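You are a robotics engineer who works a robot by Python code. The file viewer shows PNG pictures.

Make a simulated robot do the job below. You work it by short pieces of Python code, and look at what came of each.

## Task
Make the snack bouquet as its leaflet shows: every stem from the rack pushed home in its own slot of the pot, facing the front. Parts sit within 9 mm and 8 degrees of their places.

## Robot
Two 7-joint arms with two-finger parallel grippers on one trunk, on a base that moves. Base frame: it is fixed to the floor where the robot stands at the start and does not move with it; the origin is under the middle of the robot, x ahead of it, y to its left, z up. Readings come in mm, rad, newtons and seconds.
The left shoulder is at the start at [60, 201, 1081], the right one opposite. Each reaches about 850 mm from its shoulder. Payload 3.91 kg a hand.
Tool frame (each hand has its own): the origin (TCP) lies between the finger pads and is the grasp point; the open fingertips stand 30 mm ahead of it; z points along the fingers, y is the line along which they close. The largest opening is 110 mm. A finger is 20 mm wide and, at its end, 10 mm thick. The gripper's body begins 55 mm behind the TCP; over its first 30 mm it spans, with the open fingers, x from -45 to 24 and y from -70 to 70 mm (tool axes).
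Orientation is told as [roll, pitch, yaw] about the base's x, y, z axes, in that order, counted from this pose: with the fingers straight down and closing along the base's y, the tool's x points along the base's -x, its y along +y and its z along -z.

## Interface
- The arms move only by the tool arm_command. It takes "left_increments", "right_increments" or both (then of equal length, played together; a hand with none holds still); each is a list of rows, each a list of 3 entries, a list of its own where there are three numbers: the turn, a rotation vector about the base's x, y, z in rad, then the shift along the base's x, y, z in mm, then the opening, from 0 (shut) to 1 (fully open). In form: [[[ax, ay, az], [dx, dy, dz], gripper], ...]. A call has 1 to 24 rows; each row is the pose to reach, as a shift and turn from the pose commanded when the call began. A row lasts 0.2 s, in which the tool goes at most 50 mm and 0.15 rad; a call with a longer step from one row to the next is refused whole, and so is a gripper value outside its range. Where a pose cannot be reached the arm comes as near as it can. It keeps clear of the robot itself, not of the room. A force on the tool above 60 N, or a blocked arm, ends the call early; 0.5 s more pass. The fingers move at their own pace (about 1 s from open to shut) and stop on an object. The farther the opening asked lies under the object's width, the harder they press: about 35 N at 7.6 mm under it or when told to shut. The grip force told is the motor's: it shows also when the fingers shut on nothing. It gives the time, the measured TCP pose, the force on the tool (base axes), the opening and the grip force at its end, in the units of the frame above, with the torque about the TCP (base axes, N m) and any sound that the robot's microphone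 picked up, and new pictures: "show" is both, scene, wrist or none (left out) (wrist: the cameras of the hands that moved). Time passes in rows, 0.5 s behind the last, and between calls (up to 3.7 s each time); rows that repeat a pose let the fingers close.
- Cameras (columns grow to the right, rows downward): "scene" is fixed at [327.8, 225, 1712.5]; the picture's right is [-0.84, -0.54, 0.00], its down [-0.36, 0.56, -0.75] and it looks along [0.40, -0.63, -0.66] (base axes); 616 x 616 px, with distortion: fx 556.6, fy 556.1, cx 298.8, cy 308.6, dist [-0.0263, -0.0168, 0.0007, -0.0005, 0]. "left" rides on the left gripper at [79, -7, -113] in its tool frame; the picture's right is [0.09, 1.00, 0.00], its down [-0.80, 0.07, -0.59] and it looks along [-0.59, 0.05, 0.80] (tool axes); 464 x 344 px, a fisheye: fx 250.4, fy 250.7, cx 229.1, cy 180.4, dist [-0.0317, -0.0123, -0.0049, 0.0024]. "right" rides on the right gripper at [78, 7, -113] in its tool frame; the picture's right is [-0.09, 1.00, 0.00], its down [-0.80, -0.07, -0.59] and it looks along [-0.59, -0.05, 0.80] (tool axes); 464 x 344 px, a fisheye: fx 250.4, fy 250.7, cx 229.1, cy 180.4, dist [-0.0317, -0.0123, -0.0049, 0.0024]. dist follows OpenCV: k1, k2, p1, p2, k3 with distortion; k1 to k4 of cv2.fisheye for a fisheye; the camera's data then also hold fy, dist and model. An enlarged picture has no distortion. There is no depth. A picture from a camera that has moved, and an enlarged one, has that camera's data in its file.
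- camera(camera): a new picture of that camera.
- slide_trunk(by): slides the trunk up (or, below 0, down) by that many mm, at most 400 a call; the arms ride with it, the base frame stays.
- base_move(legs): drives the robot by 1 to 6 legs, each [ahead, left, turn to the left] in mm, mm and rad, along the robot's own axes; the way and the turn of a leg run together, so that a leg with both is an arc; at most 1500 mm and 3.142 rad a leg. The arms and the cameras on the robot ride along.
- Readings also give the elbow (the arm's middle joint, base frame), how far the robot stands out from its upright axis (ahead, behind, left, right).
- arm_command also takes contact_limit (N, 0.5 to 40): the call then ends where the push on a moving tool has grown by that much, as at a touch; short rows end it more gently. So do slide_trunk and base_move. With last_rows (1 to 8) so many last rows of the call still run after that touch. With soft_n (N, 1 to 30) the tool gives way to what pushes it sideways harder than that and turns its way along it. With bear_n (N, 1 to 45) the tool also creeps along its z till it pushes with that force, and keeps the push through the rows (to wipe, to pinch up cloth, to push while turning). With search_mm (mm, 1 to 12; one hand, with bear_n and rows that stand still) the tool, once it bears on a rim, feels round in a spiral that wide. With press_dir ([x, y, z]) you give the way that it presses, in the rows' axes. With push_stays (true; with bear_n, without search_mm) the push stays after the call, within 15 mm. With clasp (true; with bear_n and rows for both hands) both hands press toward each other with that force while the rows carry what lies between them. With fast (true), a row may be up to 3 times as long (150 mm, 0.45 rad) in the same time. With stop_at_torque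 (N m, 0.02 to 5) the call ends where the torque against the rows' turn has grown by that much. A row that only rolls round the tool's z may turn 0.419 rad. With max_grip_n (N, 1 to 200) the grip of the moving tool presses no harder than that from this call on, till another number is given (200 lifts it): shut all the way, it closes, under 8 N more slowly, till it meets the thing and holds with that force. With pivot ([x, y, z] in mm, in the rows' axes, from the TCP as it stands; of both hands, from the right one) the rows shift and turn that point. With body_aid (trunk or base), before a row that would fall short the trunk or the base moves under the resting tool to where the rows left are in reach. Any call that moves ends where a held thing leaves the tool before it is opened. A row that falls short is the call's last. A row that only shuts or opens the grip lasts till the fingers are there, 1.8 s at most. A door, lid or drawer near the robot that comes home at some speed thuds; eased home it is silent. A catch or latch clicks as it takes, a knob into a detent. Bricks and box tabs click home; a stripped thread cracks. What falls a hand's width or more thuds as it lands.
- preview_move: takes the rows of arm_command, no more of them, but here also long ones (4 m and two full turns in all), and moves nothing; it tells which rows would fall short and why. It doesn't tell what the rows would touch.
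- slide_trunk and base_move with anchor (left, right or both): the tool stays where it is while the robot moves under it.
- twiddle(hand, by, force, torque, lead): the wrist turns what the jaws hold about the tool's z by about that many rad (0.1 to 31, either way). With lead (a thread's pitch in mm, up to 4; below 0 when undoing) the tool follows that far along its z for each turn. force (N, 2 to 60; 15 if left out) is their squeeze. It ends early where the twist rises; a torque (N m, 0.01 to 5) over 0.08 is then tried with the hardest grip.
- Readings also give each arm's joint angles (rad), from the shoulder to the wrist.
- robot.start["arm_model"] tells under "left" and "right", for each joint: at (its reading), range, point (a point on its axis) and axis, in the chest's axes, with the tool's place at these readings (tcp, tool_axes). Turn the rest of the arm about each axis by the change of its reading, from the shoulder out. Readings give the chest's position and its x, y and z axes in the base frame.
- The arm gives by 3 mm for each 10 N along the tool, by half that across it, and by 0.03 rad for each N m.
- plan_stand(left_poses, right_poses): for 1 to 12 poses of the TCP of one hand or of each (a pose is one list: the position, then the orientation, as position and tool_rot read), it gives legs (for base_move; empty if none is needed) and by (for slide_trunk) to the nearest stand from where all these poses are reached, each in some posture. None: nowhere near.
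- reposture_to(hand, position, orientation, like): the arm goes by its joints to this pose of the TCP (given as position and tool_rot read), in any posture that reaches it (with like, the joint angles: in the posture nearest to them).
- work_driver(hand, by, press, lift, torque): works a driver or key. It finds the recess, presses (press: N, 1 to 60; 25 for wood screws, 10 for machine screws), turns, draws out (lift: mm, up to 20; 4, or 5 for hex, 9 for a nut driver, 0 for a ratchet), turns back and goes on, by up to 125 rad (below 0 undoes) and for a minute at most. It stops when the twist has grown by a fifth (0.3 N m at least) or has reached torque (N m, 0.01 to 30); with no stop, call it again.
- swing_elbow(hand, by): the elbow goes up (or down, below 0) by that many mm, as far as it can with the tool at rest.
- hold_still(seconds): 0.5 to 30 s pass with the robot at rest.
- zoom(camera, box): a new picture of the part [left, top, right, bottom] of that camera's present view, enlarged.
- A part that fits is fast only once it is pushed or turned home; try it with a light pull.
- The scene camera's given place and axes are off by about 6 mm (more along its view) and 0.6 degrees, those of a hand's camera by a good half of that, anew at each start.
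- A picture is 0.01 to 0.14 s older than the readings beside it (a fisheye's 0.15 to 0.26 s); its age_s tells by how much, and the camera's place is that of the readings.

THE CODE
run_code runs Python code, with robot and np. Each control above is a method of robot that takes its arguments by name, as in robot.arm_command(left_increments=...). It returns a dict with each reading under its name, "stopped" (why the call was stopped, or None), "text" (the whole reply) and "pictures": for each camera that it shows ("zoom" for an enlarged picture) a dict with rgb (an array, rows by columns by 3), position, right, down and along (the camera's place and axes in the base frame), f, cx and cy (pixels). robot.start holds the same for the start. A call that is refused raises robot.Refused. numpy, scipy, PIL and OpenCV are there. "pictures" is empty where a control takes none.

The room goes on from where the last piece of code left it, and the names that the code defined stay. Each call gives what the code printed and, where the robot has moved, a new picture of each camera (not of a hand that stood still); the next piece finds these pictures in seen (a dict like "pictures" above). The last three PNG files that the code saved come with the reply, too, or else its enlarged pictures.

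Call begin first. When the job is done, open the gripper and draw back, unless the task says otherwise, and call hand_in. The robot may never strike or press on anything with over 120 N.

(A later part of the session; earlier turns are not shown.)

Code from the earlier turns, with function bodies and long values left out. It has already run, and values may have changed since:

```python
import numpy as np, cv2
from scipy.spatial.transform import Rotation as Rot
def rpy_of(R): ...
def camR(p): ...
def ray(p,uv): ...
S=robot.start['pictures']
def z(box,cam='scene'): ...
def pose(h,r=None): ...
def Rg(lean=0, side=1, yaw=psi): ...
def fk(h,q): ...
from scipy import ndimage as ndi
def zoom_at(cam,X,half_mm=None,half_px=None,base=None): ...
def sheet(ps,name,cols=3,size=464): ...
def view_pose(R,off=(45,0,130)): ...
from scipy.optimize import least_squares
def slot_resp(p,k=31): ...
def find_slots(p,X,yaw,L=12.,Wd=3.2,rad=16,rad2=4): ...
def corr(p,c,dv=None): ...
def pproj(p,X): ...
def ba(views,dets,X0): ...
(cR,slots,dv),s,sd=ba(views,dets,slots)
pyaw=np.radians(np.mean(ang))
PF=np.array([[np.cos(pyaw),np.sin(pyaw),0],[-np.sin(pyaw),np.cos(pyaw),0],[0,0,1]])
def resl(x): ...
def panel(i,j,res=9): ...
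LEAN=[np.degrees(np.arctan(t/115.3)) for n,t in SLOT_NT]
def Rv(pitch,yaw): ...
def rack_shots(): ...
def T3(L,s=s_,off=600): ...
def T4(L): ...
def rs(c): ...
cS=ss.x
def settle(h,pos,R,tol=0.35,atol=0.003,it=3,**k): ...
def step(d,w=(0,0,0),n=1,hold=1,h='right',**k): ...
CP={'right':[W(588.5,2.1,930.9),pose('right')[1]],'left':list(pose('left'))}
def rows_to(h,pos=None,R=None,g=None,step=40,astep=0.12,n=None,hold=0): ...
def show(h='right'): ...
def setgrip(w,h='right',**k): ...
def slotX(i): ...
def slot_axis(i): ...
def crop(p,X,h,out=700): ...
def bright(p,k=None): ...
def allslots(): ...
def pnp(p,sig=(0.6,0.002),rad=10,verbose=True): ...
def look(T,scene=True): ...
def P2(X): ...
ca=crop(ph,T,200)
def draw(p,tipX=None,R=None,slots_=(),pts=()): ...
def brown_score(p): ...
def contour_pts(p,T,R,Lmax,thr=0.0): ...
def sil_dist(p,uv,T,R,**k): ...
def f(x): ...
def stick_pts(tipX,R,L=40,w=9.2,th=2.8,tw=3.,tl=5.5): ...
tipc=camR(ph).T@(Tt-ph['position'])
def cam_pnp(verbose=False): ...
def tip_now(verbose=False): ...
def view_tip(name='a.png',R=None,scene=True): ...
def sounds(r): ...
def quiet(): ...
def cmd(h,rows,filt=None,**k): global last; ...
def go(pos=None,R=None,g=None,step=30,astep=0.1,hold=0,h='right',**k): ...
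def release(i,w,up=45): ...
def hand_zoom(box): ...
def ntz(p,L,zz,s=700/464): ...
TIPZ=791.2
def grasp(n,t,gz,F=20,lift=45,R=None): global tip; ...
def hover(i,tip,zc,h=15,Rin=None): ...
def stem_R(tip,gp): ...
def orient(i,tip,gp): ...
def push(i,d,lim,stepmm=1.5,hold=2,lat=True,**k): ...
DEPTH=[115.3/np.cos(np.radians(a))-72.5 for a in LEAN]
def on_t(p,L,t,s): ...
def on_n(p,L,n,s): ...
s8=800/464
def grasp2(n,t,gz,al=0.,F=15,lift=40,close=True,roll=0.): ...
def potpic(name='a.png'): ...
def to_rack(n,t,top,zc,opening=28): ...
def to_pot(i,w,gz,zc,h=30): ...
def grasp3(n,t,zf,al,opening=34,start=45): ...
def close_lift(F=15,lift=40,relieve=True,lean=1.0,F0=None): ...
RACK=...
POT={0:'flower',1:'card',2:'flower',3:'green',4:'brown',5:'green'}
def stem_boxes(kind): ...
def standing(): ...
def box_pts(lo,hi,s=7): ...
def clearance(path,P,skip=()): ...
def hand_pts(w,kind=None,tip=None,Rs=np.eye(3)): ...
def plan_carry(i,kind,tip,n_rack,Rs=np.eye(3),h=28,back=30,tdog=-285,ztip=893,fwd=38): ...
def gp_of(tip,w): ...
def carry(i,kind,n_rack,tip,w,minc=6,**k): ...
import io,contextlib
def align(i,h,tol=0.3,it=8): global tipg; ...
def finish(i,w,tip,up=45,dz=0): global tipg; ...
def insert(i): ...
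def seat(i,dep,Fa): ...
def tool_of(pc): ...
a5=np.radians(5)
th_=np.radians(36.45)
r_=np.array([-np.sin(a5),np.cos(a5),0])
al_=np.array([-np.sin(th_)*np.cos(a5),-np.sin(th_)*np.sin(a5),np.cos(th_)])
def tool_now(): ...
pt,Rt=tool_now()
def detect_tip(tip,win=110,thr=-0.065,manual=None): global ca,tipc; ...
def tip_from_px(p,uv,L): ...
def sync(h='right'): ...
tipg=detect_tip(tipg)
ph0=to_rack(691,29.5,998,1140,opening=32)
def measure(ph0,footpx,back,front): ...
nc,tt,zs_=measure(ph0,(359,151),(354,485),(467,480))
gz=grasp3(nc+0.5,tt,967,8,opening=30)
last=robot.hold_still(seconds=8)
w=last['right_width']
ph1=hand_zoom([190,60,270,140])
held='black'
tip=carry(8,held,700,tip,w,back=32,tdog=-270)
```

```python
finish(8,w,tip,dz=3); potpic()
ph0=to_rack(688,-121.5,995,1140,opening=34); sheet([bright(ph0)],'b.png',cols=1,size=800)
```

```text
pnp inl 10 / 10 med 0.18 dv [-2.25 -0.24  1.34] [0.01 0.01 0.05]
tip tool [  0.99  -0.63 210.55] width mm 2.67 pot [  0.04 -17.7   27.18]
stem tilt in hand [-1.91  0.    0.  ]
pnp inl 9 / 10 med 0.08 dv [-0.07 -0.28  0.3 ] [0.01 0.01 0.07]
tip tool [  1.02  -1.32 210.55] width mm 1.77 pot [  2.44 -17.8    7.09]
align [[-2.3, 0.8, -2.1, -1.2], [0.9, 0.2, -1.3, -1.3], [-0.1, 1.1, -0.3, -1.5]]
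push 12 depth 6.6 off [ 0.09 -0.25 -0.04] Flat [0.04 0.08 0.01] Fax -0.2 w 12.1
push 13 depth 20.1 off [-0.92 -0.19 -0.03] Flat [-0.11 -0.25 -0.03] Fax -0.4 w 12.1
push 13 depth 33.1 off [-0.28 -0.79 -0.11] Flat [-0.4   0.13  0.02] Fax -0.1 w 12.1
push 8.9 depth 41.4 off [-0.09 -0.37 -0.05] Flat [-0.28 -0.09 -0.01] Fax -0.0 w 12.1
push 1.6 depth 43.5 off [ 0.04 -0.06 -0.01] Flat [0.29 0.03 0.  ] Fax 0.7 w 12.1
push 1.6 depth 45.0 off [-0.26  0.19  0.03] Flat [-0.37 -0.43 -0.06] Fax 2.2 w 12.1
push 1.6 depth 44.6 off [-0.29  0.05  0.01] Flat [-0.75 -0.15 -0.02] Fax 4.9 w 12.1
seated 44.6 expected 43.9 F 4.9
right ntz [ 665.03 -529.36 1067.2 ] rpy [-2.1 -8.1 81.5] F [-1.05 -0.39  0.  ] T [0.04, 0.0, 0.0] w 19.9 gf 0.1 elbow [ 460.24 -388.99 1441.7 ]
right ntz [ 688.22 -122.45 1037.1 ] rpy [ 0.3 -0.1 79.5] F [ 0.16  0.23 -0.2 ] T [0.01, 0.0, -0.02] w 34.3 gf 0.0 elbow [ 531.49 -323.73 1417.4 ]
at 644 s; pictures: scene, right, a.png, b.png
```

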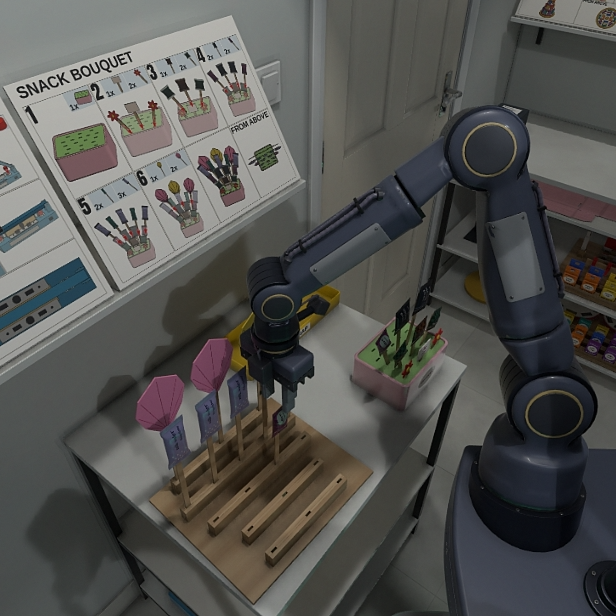

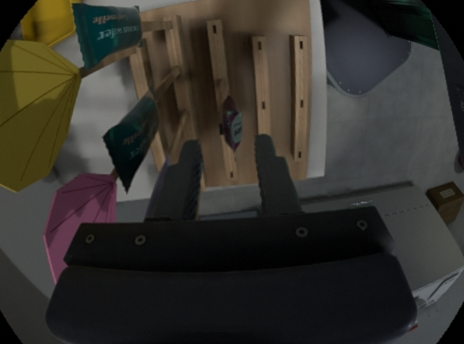

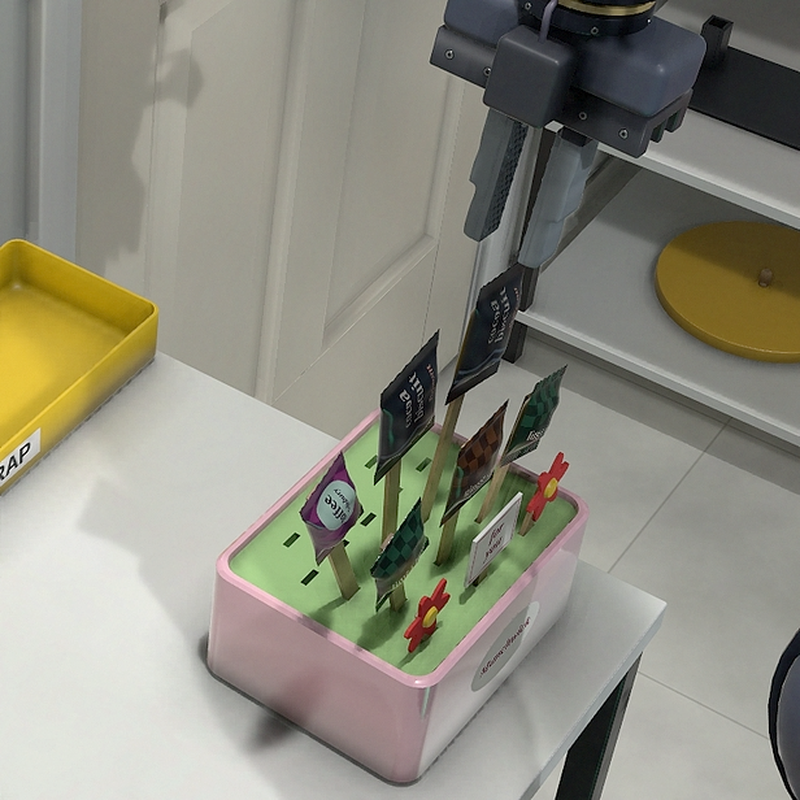

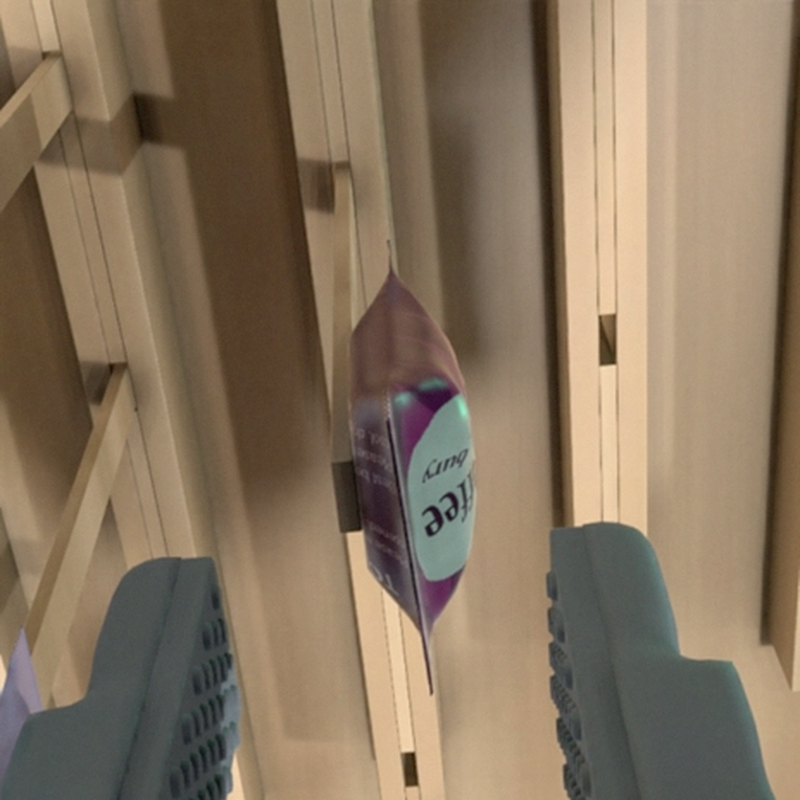

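```python
nc,tt,zs_=measure(ph0,(343,164),(336,497),(477,480))
gz=grasp3(nc+0.3,tt,965,7,opening=34)
w=close_lift(F=18,F0=8,lift=42,lean=1.5); last=robot.hold_still(seconds=8); w=last['right_width']
ph1=hand_zoom([190,60,270,140]); sheet([bright(ph1)],'b.png',cols=1,size=464); show()
```

```text
foot [ 700.95 -125.37  822.  ] stick back top [ 697.73 -120.57  975.19] front [ 679.48 -120.57  974.06]
right ntz [ 684.89 -120.3   993.7 ] rpy [-7.1  0.2 79.6] F [ 0.7   0.63 -1.  ] T [0.01, -0.02, 0.0] w 34.3 gf 0.2 elbow [ 538.52 -306.04 1420.5 ]
closed 18.5 6.9 meanF [-0.16  0.09  2.1 ]
right ntz [ 683.94 -120.67 1036.1 ] rpy [-7.2  0.1 79.5] F [ 0.12 -0.69  0.  ] T [0.01, -0.02, -0.01] w 17.4 gf 4.8 elbow [ 514.32 -324.82 1430.6 ]
regrip 16.3 16.8
right ntz [ 684.29 -120.3  1036.6 ] rpy [-7.1  0.2 79.6] F [ 0.05 -0.3  -1.  ] T [-0.02, -0.03, 0.02] w 16.2 gf 16.5 elbow [ 514.32 -324.82 1430.6 ]
at 666 s; pictures: scene, right, b.png
```

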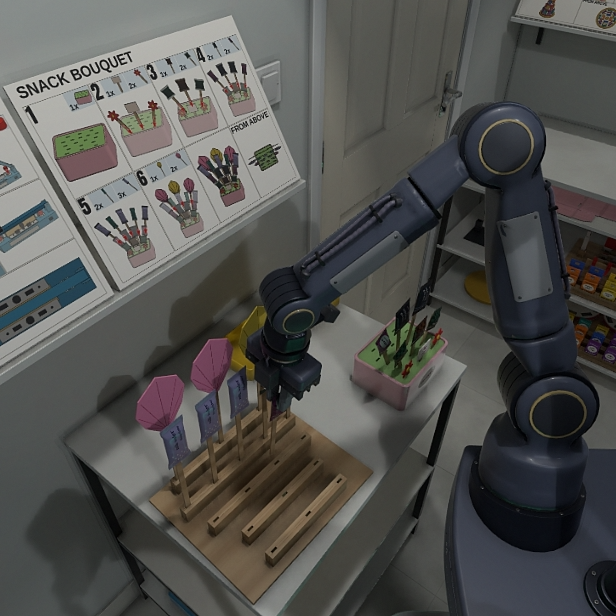

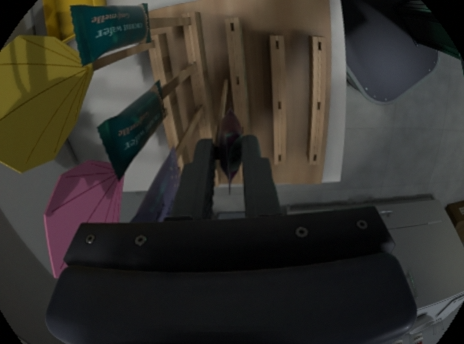

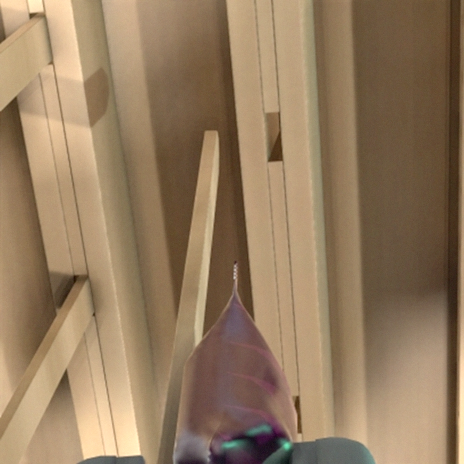

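```python
RACK.pop('p2'); held='purple'
tip=tip_from_px(ph1,(211,130),gz-TIPZ+3); print(tip)
tip=carry(9,held,700,tip,w,back=34,tdog=-285,fwd=2)
```

```text
[  3.39  -4.53 206.61]
[(7.7, 'rails'), (24.2, 'v3'), (24.2, 'v3'), (45.5, 't2'), (18.4, 'pot8'), (17.6, 'pot')]
right ntz [ 666.22 -626.53 1075.6 ] rpy [ -1.6 -24.1  81.4] F [-0.3   0.56  0.3 ] T [-0.01, -0.02, 0.04] w 16.4 gf 15.6 elbow [ 529.9  -450.63 1376.5 ]
pnp inl 6 / 7 med 0.08 dv [-1.39 -1.05  0.19] [ 0.    0.01 -0.01]
tip tool [  2.66 -13.75 206.61] width mm 3.17 pot [  9.25 -61.92  27.68]
pnp inl 6 / 7 med 0.07 dv [-1.39 -1.03  0.18] [-0.    0.01 -0.  ]
at 681 s; pictures: scene, right, a.png
```

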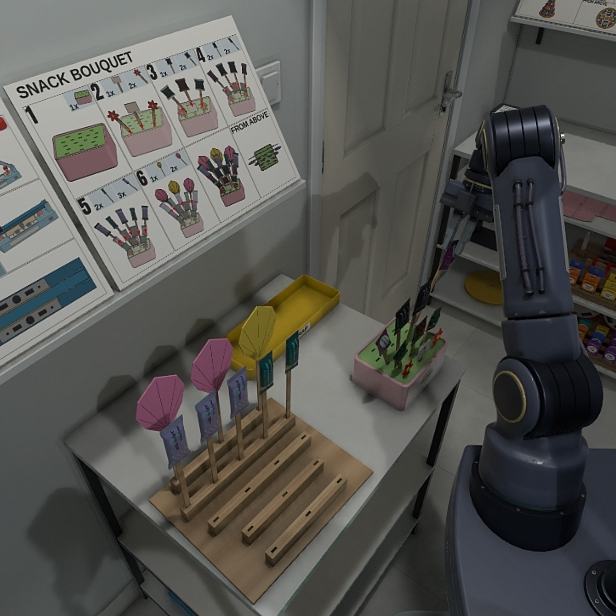

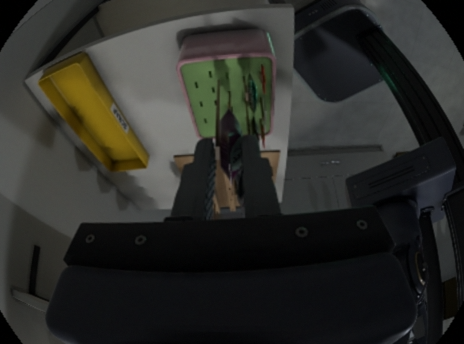

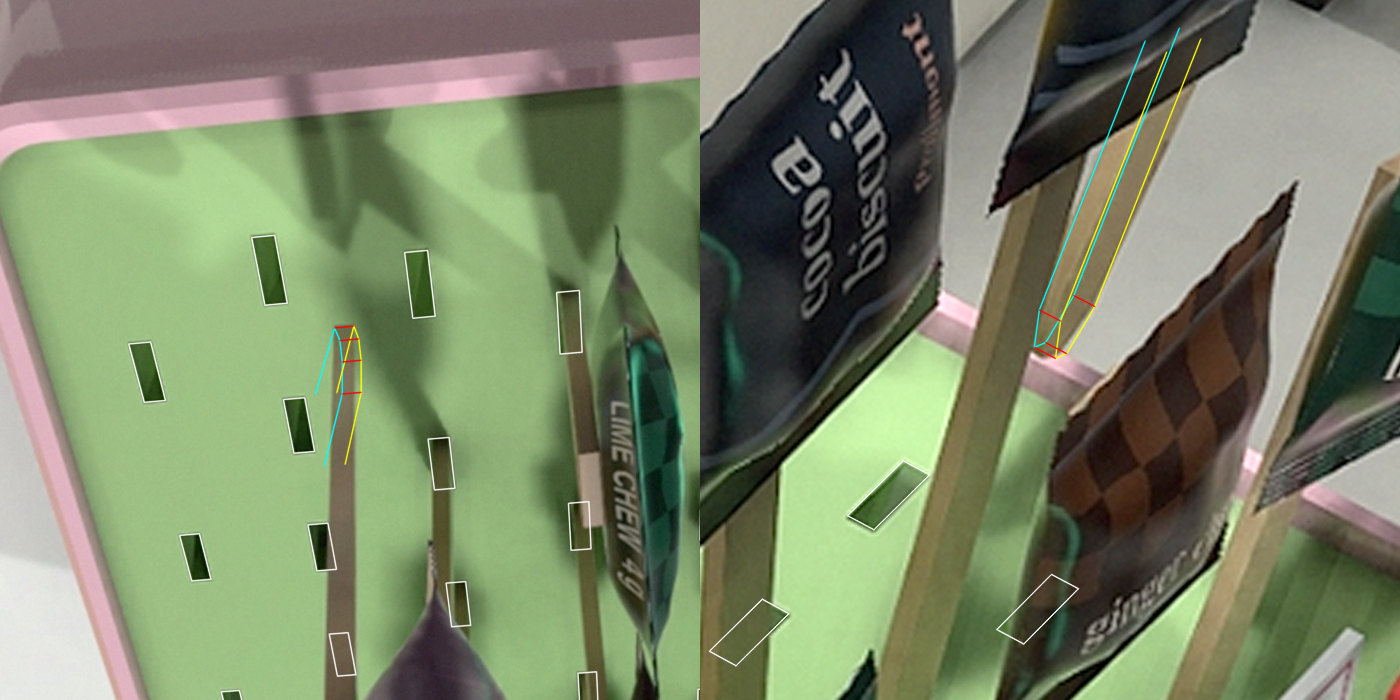

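```python
for k in range(2):
    last=robot.hold_still(seconds=3); tip=detect_tip(tip); print(last['right_width'],last['right_finger_force'])
orient(9,tip,gp_of(tip,w)); e=slotX(9)+slot_axis(9)*25-tip_now(); go(CP['right'][0]+e,step=3,hold=3,contact_limit=3,filt=0)
for k in range(2):
    tip=detect_tip(tip); last=robot.hold_still(seconds=3)
view_tip(); sheet([bright(hand_zoom([180,100,280,200])),bright(corr(z([345,230,495,380]),cS))],'b.png',cols=2,size=600)
```

```text
pnp inl 6 / 7 med 0.19 dv [-1.22 -0.62  0.13] [-0.02  0.02 -0.03]
tip tool [  2.92 -13.94 206.61] width mm 3.09 pot [  9.64 -61.74  27.37]
16.4 16.5
pnp inl 5 / 7 med 0.22 dv [-1.21 -0.52  0.11] [-0.02  0.03 -0.04]
tip tool [  3.03 -14.1  206.61] width mm 3.18 pot [  9.77 -61.78  27.29]
16.3 15.8
stem tilt in hand [1.61 0.   0.  ]
pnp inl 8 / 9 med 0.17 dv [-0.32 -0.23  0.09] [-0.02  0.08 -0.01]
tip tool [  3.02 -14.37 206.61] width mm 3.18 pot [  0.27 -61.96  22.68]
pnp inl 8 / 9 med 0.1 dv [-0.59 -0.48  0.14] [-0.01  0.06 -0.02]
tip tool [  3.14 -14.53 206.61] width mm 3.16 pot [  0.4  -62.29  22.79]
pnp inl 8 / 9 med 0.08 dv [-0.66 -0.57  0.16] [-0.    0.05 -0.02]
at 696 s; pictures: scene, right, a.png, b.png
```

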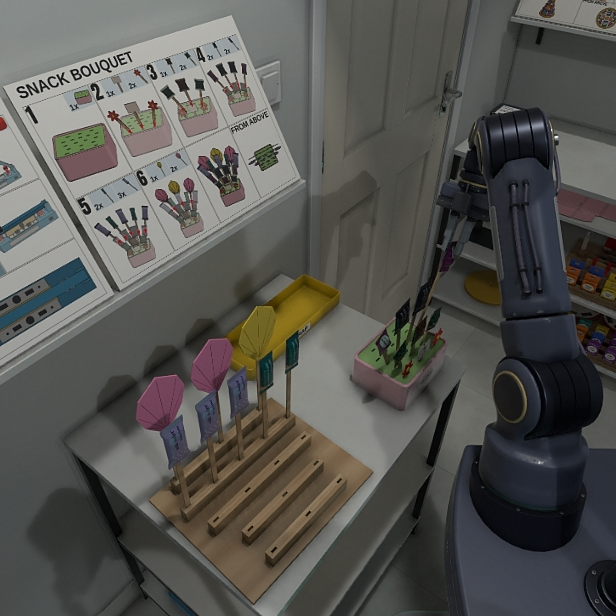

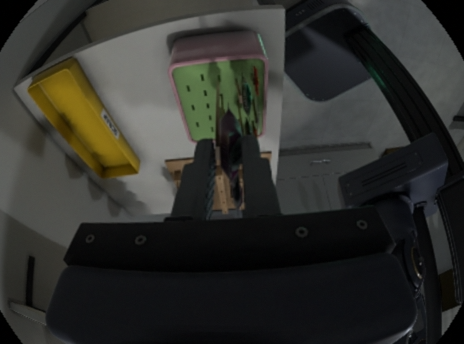

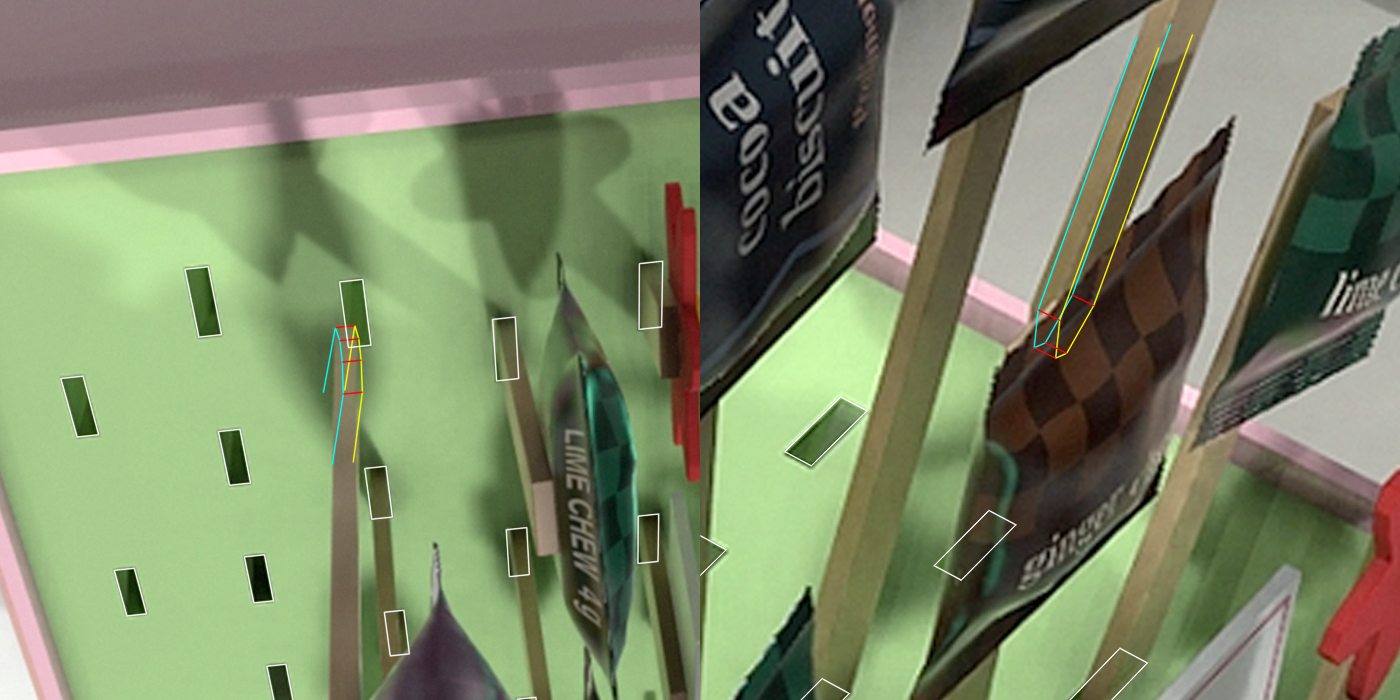

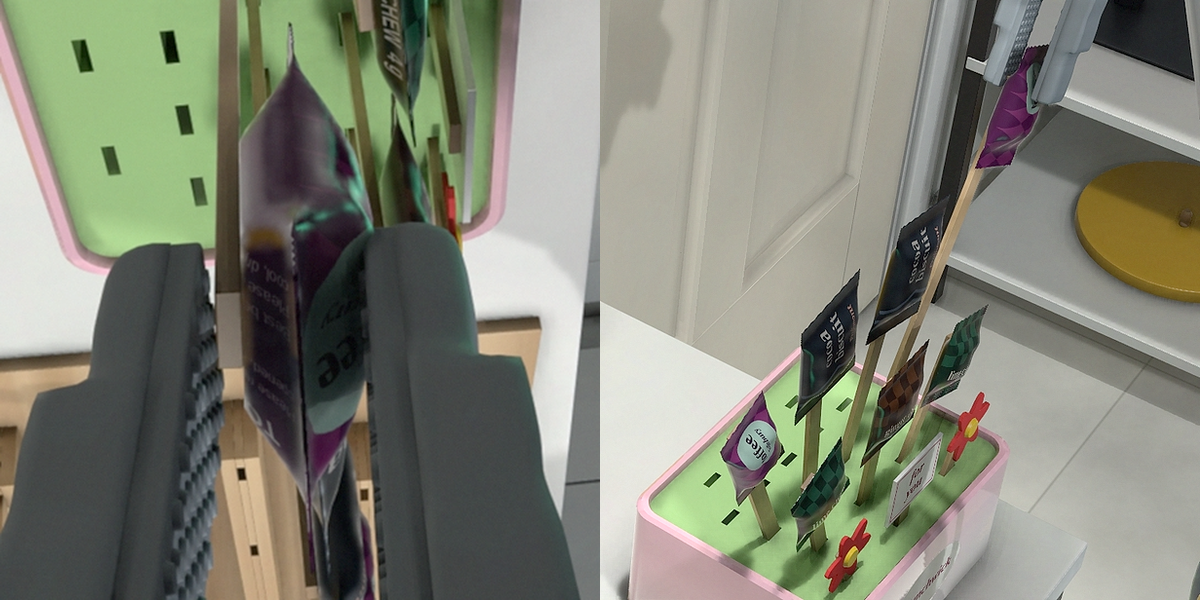

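```python
finish(9,w,tip,dz=0.5); potpic()
ph0=to_rack(743,-84,1072,1170,opening=32); sheet([bright(ph0)],'b.png',cols=1,size=800)
```

```text
pnp inl 8 / 9 med 0.09 dv [-0.63 -0.54  0.15] [-0.    0.05 -0.02]
tip tool [  3.11 -14.6  207.11] width mm 3.21 pot [  0.48 -62.1   22.36]
stem tilt in hand [1.76 0.   0.  ]
pnp inl 8 / 9 med 0.06 dv [0.15 0.32 0.48] [ 0.19 -0.04  0.07]
tip tool [  2.81 -14.71 207.11] width mm 2.82 pot [  1.37 -54.49   8.16]
align [[-1.3, 1.0, -3.5, -14.7], [-0.9, -0.3, -1.3, -14.7], [-0.5, 0.3, -0.5, -14.9], [-0.2, -1.7, 0.4, -14.9], [0.6, 1.1, 0.0, -14.7], [0.7, -1.1, 0.0, -15.0], [0.7, 0.8, -0.1, -14.9], [-0.9, 0.3, 0.9, -15.0], [-1.0, 0.3, 1.0, -15.1]]
Traceback (most recent call last):
  File "code81", line 2, in <module>
    finish(9,w,tip,dz=0.5); potpic()
    ~~~~~~^^^^^^^^^^^^^^^^
  File "code70", line 23, in finish
    insert(i); release(i,w+8,up=up); POT[i]=held; show()
    ~~~~~~^^^
  File "code72", line 4, in insert
    if abs(ep[0])>0.6: raise RuntimeError('align')
                       ^^^^^^^^^^^^^^^^^^^^^^^^^^^
RuntimeError: align
at 708 s; pictures: scene, right, 1295_zoom.png, 1296_zoom.png, 1298_zoom.png
```

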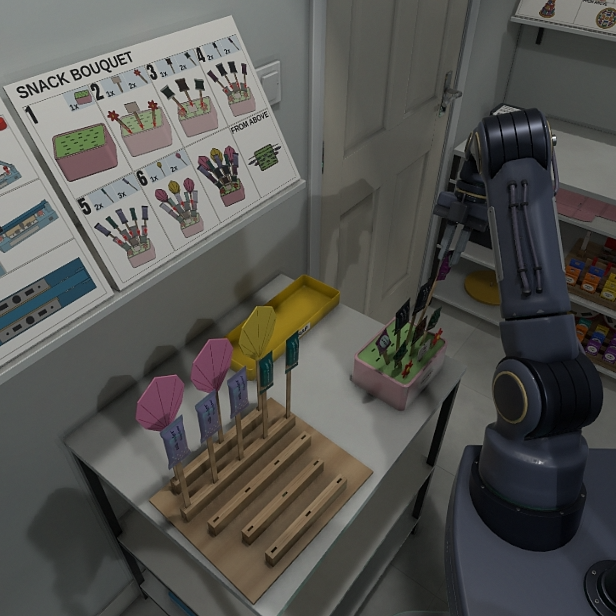

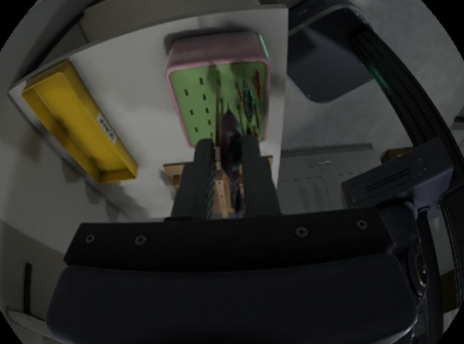

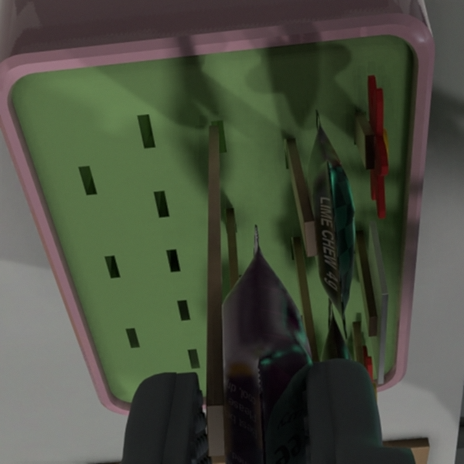

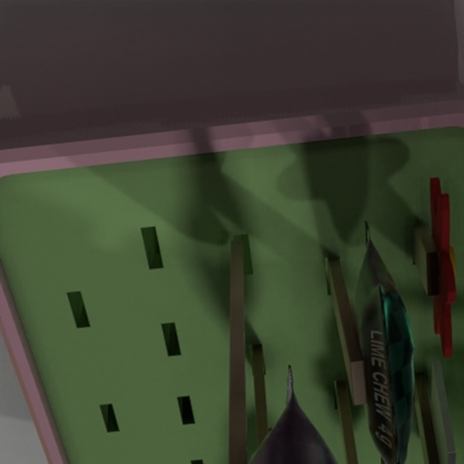

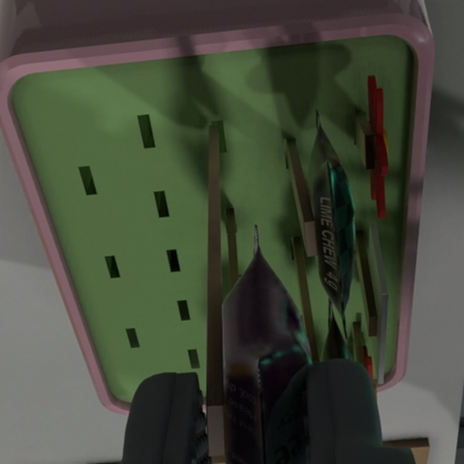

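```python
def align(i,h,tol=0.35,it=14):
    global tipg
    tg=slotX(i)+slot_axis(i)*h; hist=[]; ax=slot_axis(i); side=np.cross(ax,PF[0])
    for k in range(it+1):
        with contextlib.redirect_stdout(io.StringIO()): t2=detect_tip(tipg,win=60)
        if np.linalg.norm(t2-tipg)>2.0: print(t2,tipg); raise RuntimeError('tip moved')
        tipg=t2
        e=tg-tip_now(); ep=np.array([e@PF[0],e@side,e@ax]); hist.append(np.round(ep,1).tolist())
        if abs(ep[0])<(tol if k<6 else 0.45) and abs(ep[1])<1.7 and abs(ep[2])<2: break
        if k==it: break
        d=PF[0]*ep[0]*(0.8 if abs(ep[0])>1.5 else 0.5)+side*ep[1]*(0.7 if abs(ep[1])>1.2 else 0)+ax*ep[2]*(0.8 if abs(ep[2])>1.6 else 0)
        r=cmd('right',rows_to('right',CP['right'][0]+d,step=3,hold=4),filt=0,contact_limit=3)
        if r['stopped']: raise RuntimeError('touch in align')
    print('align',hist); return ep
insert(9); release(9,w+8); POT[9]=held; potpic()
ph0=to_rack(743,-84,1072,1170,opening=32); sheet([bright(ph0)],'b.png',cols=1,size=800)
```

```text
align [[-0.8, 0.8, 0.7], [0.2, -0.0, -0.5]]
push 12 depth 5.4 off [-0.71 -0.73 -0.32] Flat [ 0.11 -0.01 -0.01] Fax -0.2 w 16.3
push 13 depth 17.6 off [-0.56  0.74  0.33] Flat [-0.05  0.31  0.14] Fax 3.7 w 16.3
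push 13 depth 29.0 off [-0.19  0.13  0.06] Flat [0.24 0.69 0.31] Fax 6.2 w 16.3
Traceback (most recent call last):
  File "code82", line 16, in <module>
    insert(9); release(9,w+8); POT[9]=held; potpic()
    ~~~~~~^^^
  File "code72", line 11, in insert
    if dep<D-4: raise RuntimeError('stuck')
                ^^^^^^^^^^^^^^^^^^^^^^^^^^^
RuntimeError: stuck
at 718 s; pictures: scene, right, 1320_zoom.png, 1322_zoom.png, 1325_zoom.png
```

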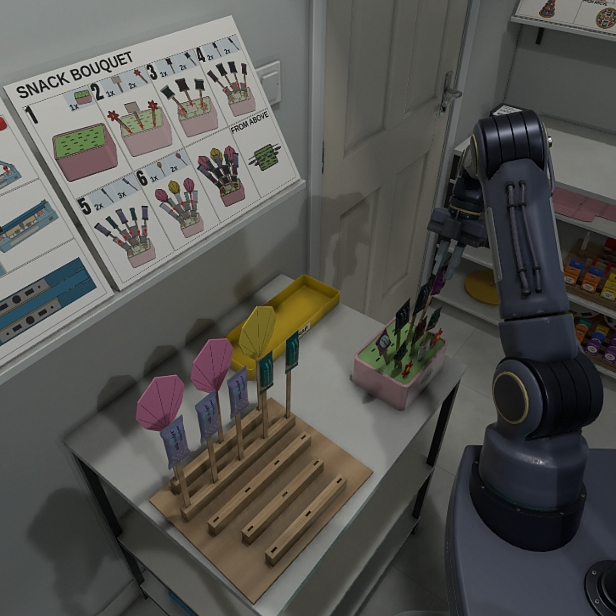

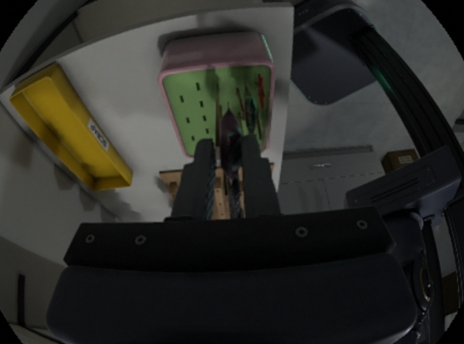

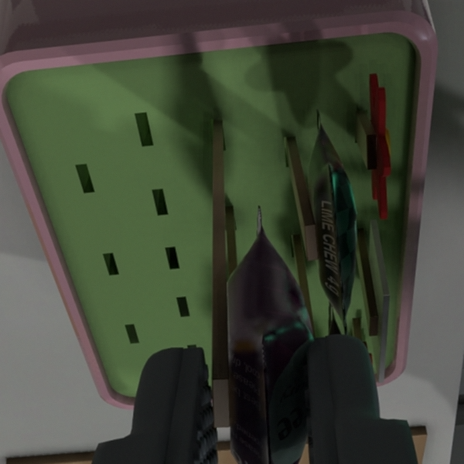

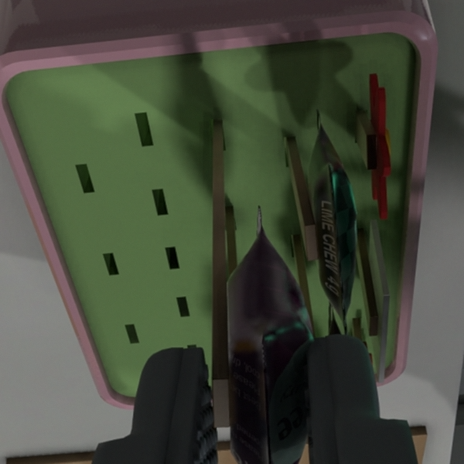

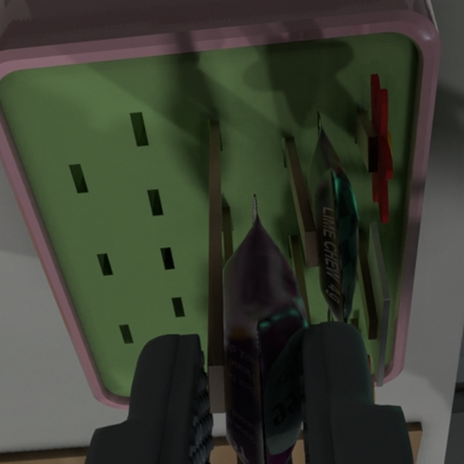

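```python
Ts=[];Fs=[]
for k in range(5):
    last=robot.hold_still(seconds=0.5); Ts.append(last['right_ft_torque']); Fs.append(last['right_mean force'])
Rs9=Rg(LEAN[9],1,pyaw); print('F slot frame',Rs9.T@np.mean(Fs,0),'T',np.round(Rs9.T@np.mean(Ts,0),3)); print(np.round(np.array(Ts)@Rs9,2))
T=tip_now(); ph,psn,dv=look(T)
raw=corr(robot.camera(camera='right')['pictures']['right'],cR)
pa=corr(zoom_at('right',slotX(9)+slot_axis(9)*40,half_px=39,base=raw),cR,dv)
psn=corr(zoom_at('scene',slotX(9)+slot_axis(9)*90,half_px=56,base=corr(S['scene'],cS)),cS)
def draw_axis(p,i,L=150):
    im=draw(p,slots_=range(18)); R=Rg(LEAN[i],1,pyaw)
    for s in(-1,1):
        for x in(-4.7,4.7):
            X=[slotX(i)+R@np.array([x,s*1.4,-l]) for l in (0,L)]; cv2.polylines(im,[np.round(pproj(p,X)*16).astype(np.int32)],False,(0,255,255) if s<0 else (255,255,0),1,cv2.LINE_AA,4)
    return im
sheet([draw_axis(crop(pa,slotX(9)+slot_axis(9)*40,230),9),draw_axis(crop(psn,slotX(9)+slot_axis(9)*90,300),9)],'a.png',cols=2,size=800)
```

```text
F slot frame [-0.13 -0.32 -4.55] T [-0.07 -0.04 -0.07]
[[-0.11 -0.02 -0.06]
 [-0.06 -0.04 -0.08]
 [-0.07 -0.06 -0.05]
 [-0.06 -0.02 -0.07]
 [-0.07 -0.04 -0.08]]
pnp inl 7 / 7 med 0.13 dv [-0.28  0.11  0.26] [0.04 0.02 0.02]
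at 720 s; pictures: scene, a.png
```

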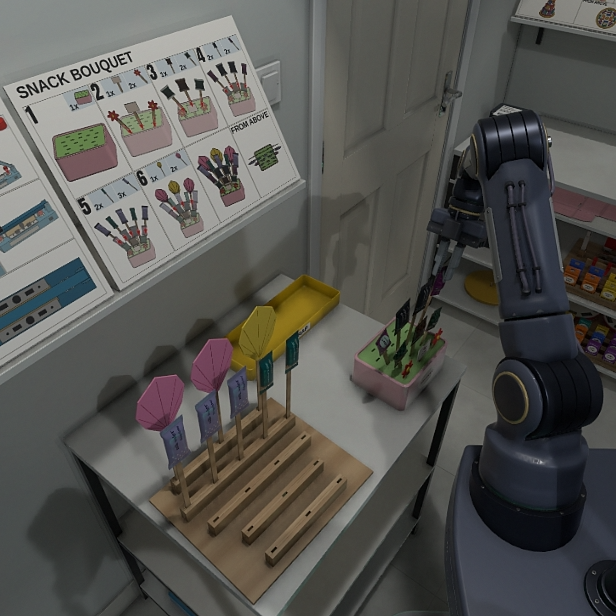

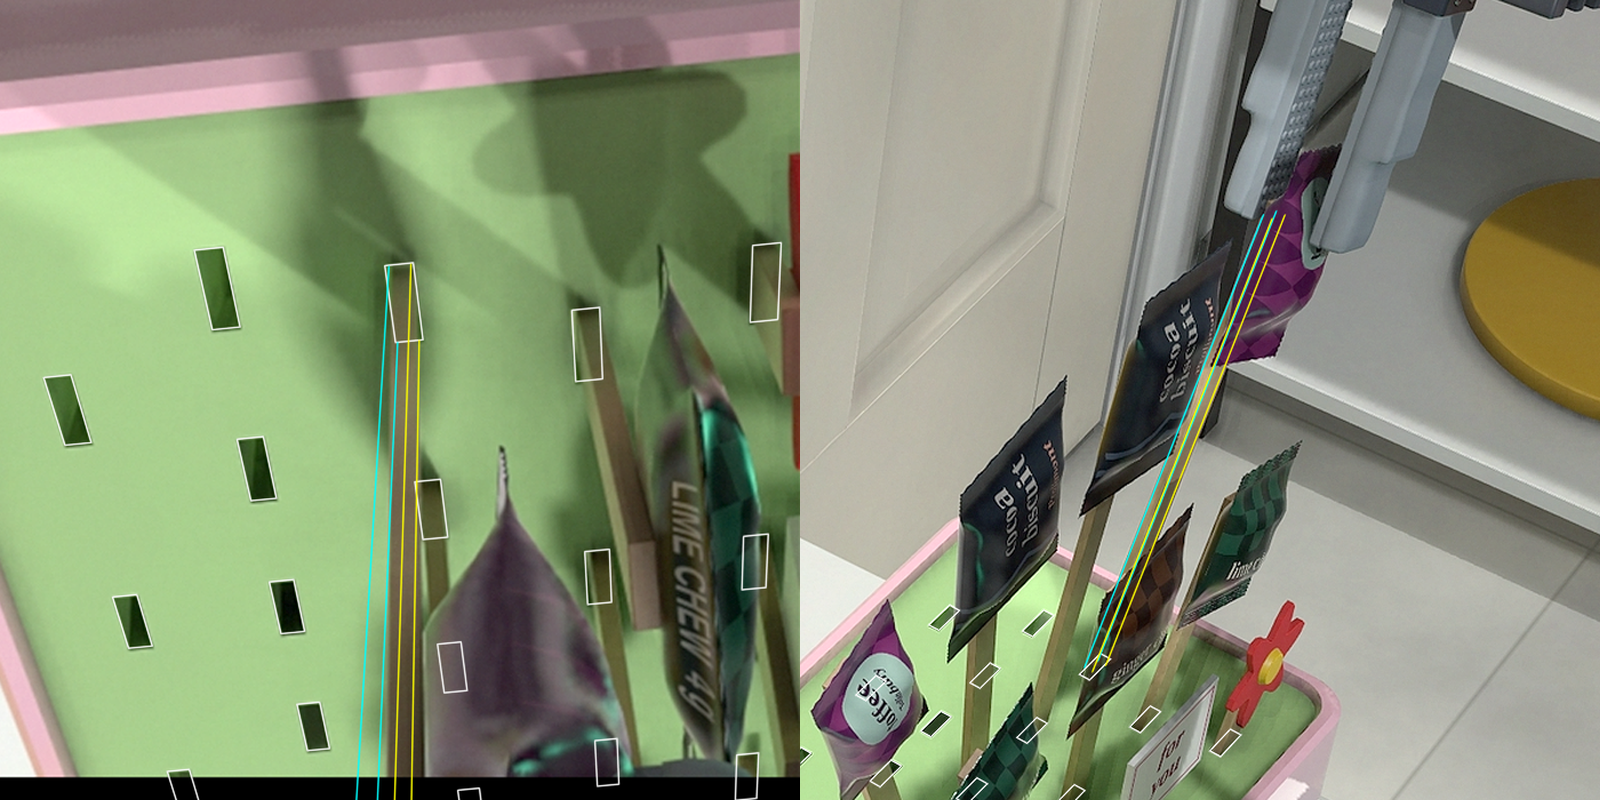

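```python
def meanFT(i,n=4):
    global last
    Ts=[];Fs=[]
    for k in range(n):
        last=robot.hold_still(seconds=0.5); Ts.append(last['right_ft_torque']); Fs.append(last['right_mean force'])
    Q=Rg(LEAN[i],1,pyaw); return Q.T@np.mean(Fs,0),Q.T@np.mean(Ts,0)
def twist(i,deg):
    p,R=CP['right']; zt=-slot_axis(i); Q=Rot.from_rotvec(zt*np.radians(deg)).as_matrix(); o=p+R@gp_of(tipg,w)
    go(o+Q@(p-o),Q@R,hold=2,filt=0)
for k in range(3):
    twist(9,-2); F_,T_=meanFT(9); print(F_,np.round(T_,3))
    if T_[2]>-0.015: break
```

```text
[ 0.   -0.46 -0.41] [-0.01  0.   -0.03]
[-0.06  0.33  0.21] [-0.03 -0.   -0.01]
at 726 s; pictures: scene, right
```

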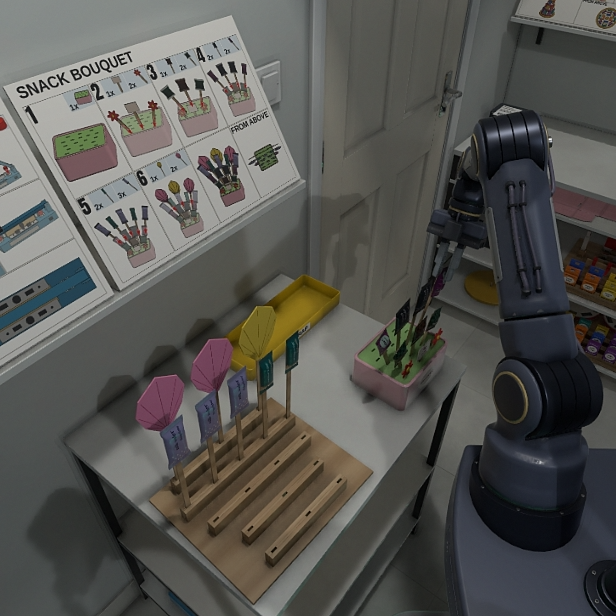

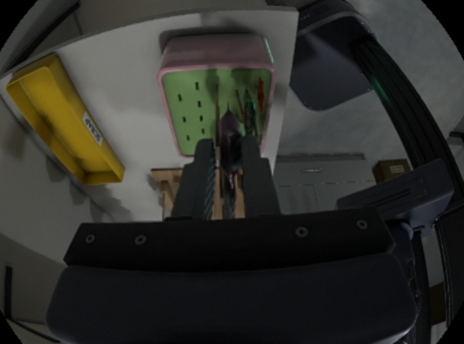

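```python
def go_home(i,dep):
    D=DEPTH[i]; Fa=0; tw=0
    while dep<D-4:
        r,dep,Fa=push(i,min(12,D-2-dep),6)
        if (r['stopped'] or Fa>2.5) and dep<D-4:
            F_,T_=meanFT(i); print('drag: F',F_,'T',np.round(T_,3))
            if abs(T_[2])>0.025 and tw<4: twist(i,2.5*np.sign(T_[2])); tw+=1; Fa=0
            elif Fa>4 or r['stopped']: raise RuntimeError('stuck')
    return seat(i,dep,Fa if dep>D-2 else 0)
def insert(i):
    ep=align(i,5.0)
    if abs(ep[0])>0.6: raise RuntimeError('align')
    r,dep,Fa=push(i,12,2.5,stepmm=0.9,lat=False)
    if r['stopped'] or dep<3.5 or Fa>2: raise RuntimeError('not in')
    return go_home(i,dep)
go_home(9,30); release(9,w+9); POT[9]=held; potpic()
ph0=to_rack(743,-84,1072,1170,opening=32); sheet([bright(ph0)],'b.png',cols=1,size=800)
```

```text
push 12 depth 44.7 off [0.05 0.26 0.12] Flat [ 0.08 -0.3  -0.13] Fax -0.0 w 16.2
push 7.1 depth 51.0 off [-0.02 -0.38 -0.17] Flat [-0.29  0.06  0.03] Fax -0.4 w 16.2
push 1.6 depth 54.9 off [0.08 0.02 0.01] Flat [-0.13 -0.13 -0.06] Fax -0.4 w 16.2
push 1.6 depth 54.8 off [0.04 0.31 0.14] Flat [-0.16 -0.03 -0.01] Fax -0.1 w 16.2
push 1.6 depth 54.5 off [ 0.01 -0.23 -0.1 ] Flat [-0.7   0.19  0.09] Fax 3.9 w 16.2
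push 1.6 depth 53.6 off [-0.12 -0.26 -0.11] Flat [-0.81  0.1   0.04] Fax 7.3 w 16.2
seated 53.6 expected 53.8 F 7.3
right ntz [ 742.37  -83.46 1114.8 ] rpy [-0.1  0.  79.6] F [0. 0. 0.] T [0.03, -0.02, 0.01] w 32.3 gf 0.0 elbow [ 545.32 -310.02 1416.  ]
at 749 s; pictures: scene, right, a.png, b.png
```

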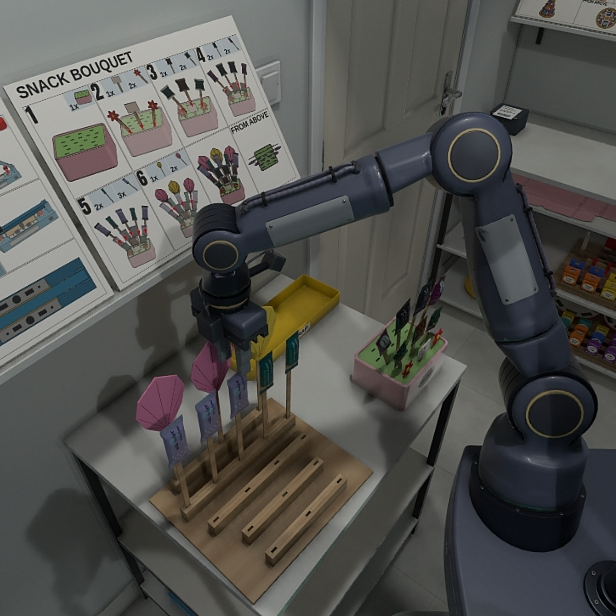

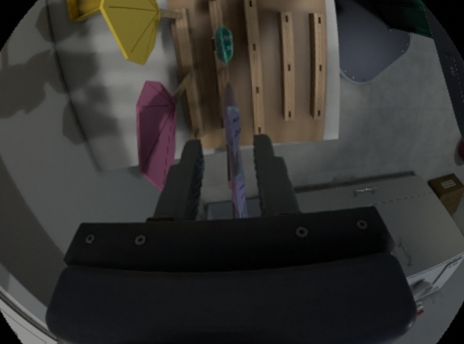

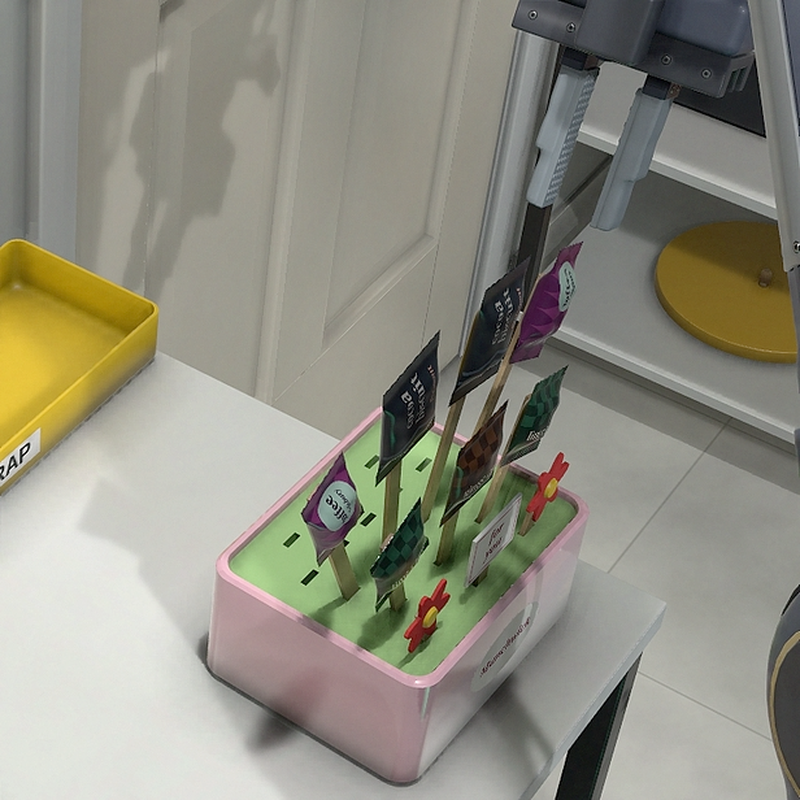

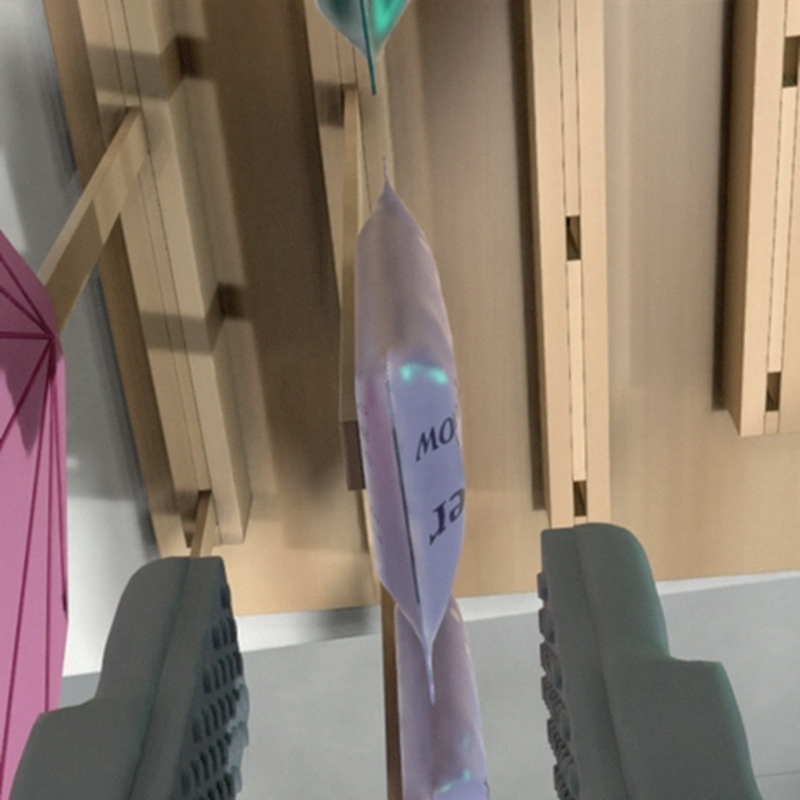

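```python
nc,tt,zs_=measure(ph0,(350,86),(343,455),(466,470))
for i,kind,L in ((10,'violet',1054-TIPZ),(11,'teal',1050-TIPZ),(12,'violet',1054-TIPZ)):
    tp=np.array([0,-7.5,L]); R=Rg(LEAN[i],1,pyaw); a=slot_axis(i); pth=[(slotX(i)+a*h-R@tp,R) for h in (28,-DEPTH[i])]
    print(i,'hand',clearance(pth,hand_pts(24)),'stem',clearance(pth,np.concatenate([box_pts(*b) for b in stem_boxes(kind)])@np.array([[0,-1,0],[-1,0,0],[0,0,-1.]]).T+tp,skip=('pot','v3')))
```

```text
foot [756.34 -87.34 822.  ] stick back top [ 750.63  -82.54 1042.64] front [ 734.26  -82.54 1051.15]
10 hand [(28.3, 'pot6')] stem [(6.1, 'pot6')]
11 hand [(20.8, 'pot7')] stem [(7.2, 'pot7')]
12 hand [(25.3, 'pot8')] stem [(9.1, 'pot7')]
at 749 s; pictures: none, as the robot has not moved
```

```python
def pick4(nc,tt,zf,al=1.3,opening=30,F=18):
    global w,ph1,gz
    gz=grasp3(nc,tt,zf,al,opening=opening,start=58)
    w=close_lift(F=F,lift=42,lean=al); r=robot.hold_still(seconds=4); w=r['right_width']
    ph1=hand_zoom([190,50,270,130]); sheet([bright(ph1)],'b.png',cols=1,size=464); print('w',w,'gz',gz)
pick4(742.8,-83,1026)
```

```text
right ntz [ 741.73  -82.15 1055.9 ] rpy [-1.  -0.1 79.8] F [ 0.21 -0.06 -0.2 ] T [0.02, -0.02, -0.01] w 30.1 gf 0.0 elbow [ 558.94 -299.19 1401.4 ]
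closed 15.5 16.7 meanF [-0.04 -0.17  2.12]
right ntz [ 739.47  -82.55 1096.7 ] rpy [-1.3  0.1 79.8] F [-0.68 -0.73 -0.5 ] T [0.01, 0.0, 0.02] w 15.4 gf 16.8 elbow [ 546.82 -307.62 1413.4 ]
w 15.4 gz 1055.99330784239
at 767 s; pictures: scene, right, b.png
```

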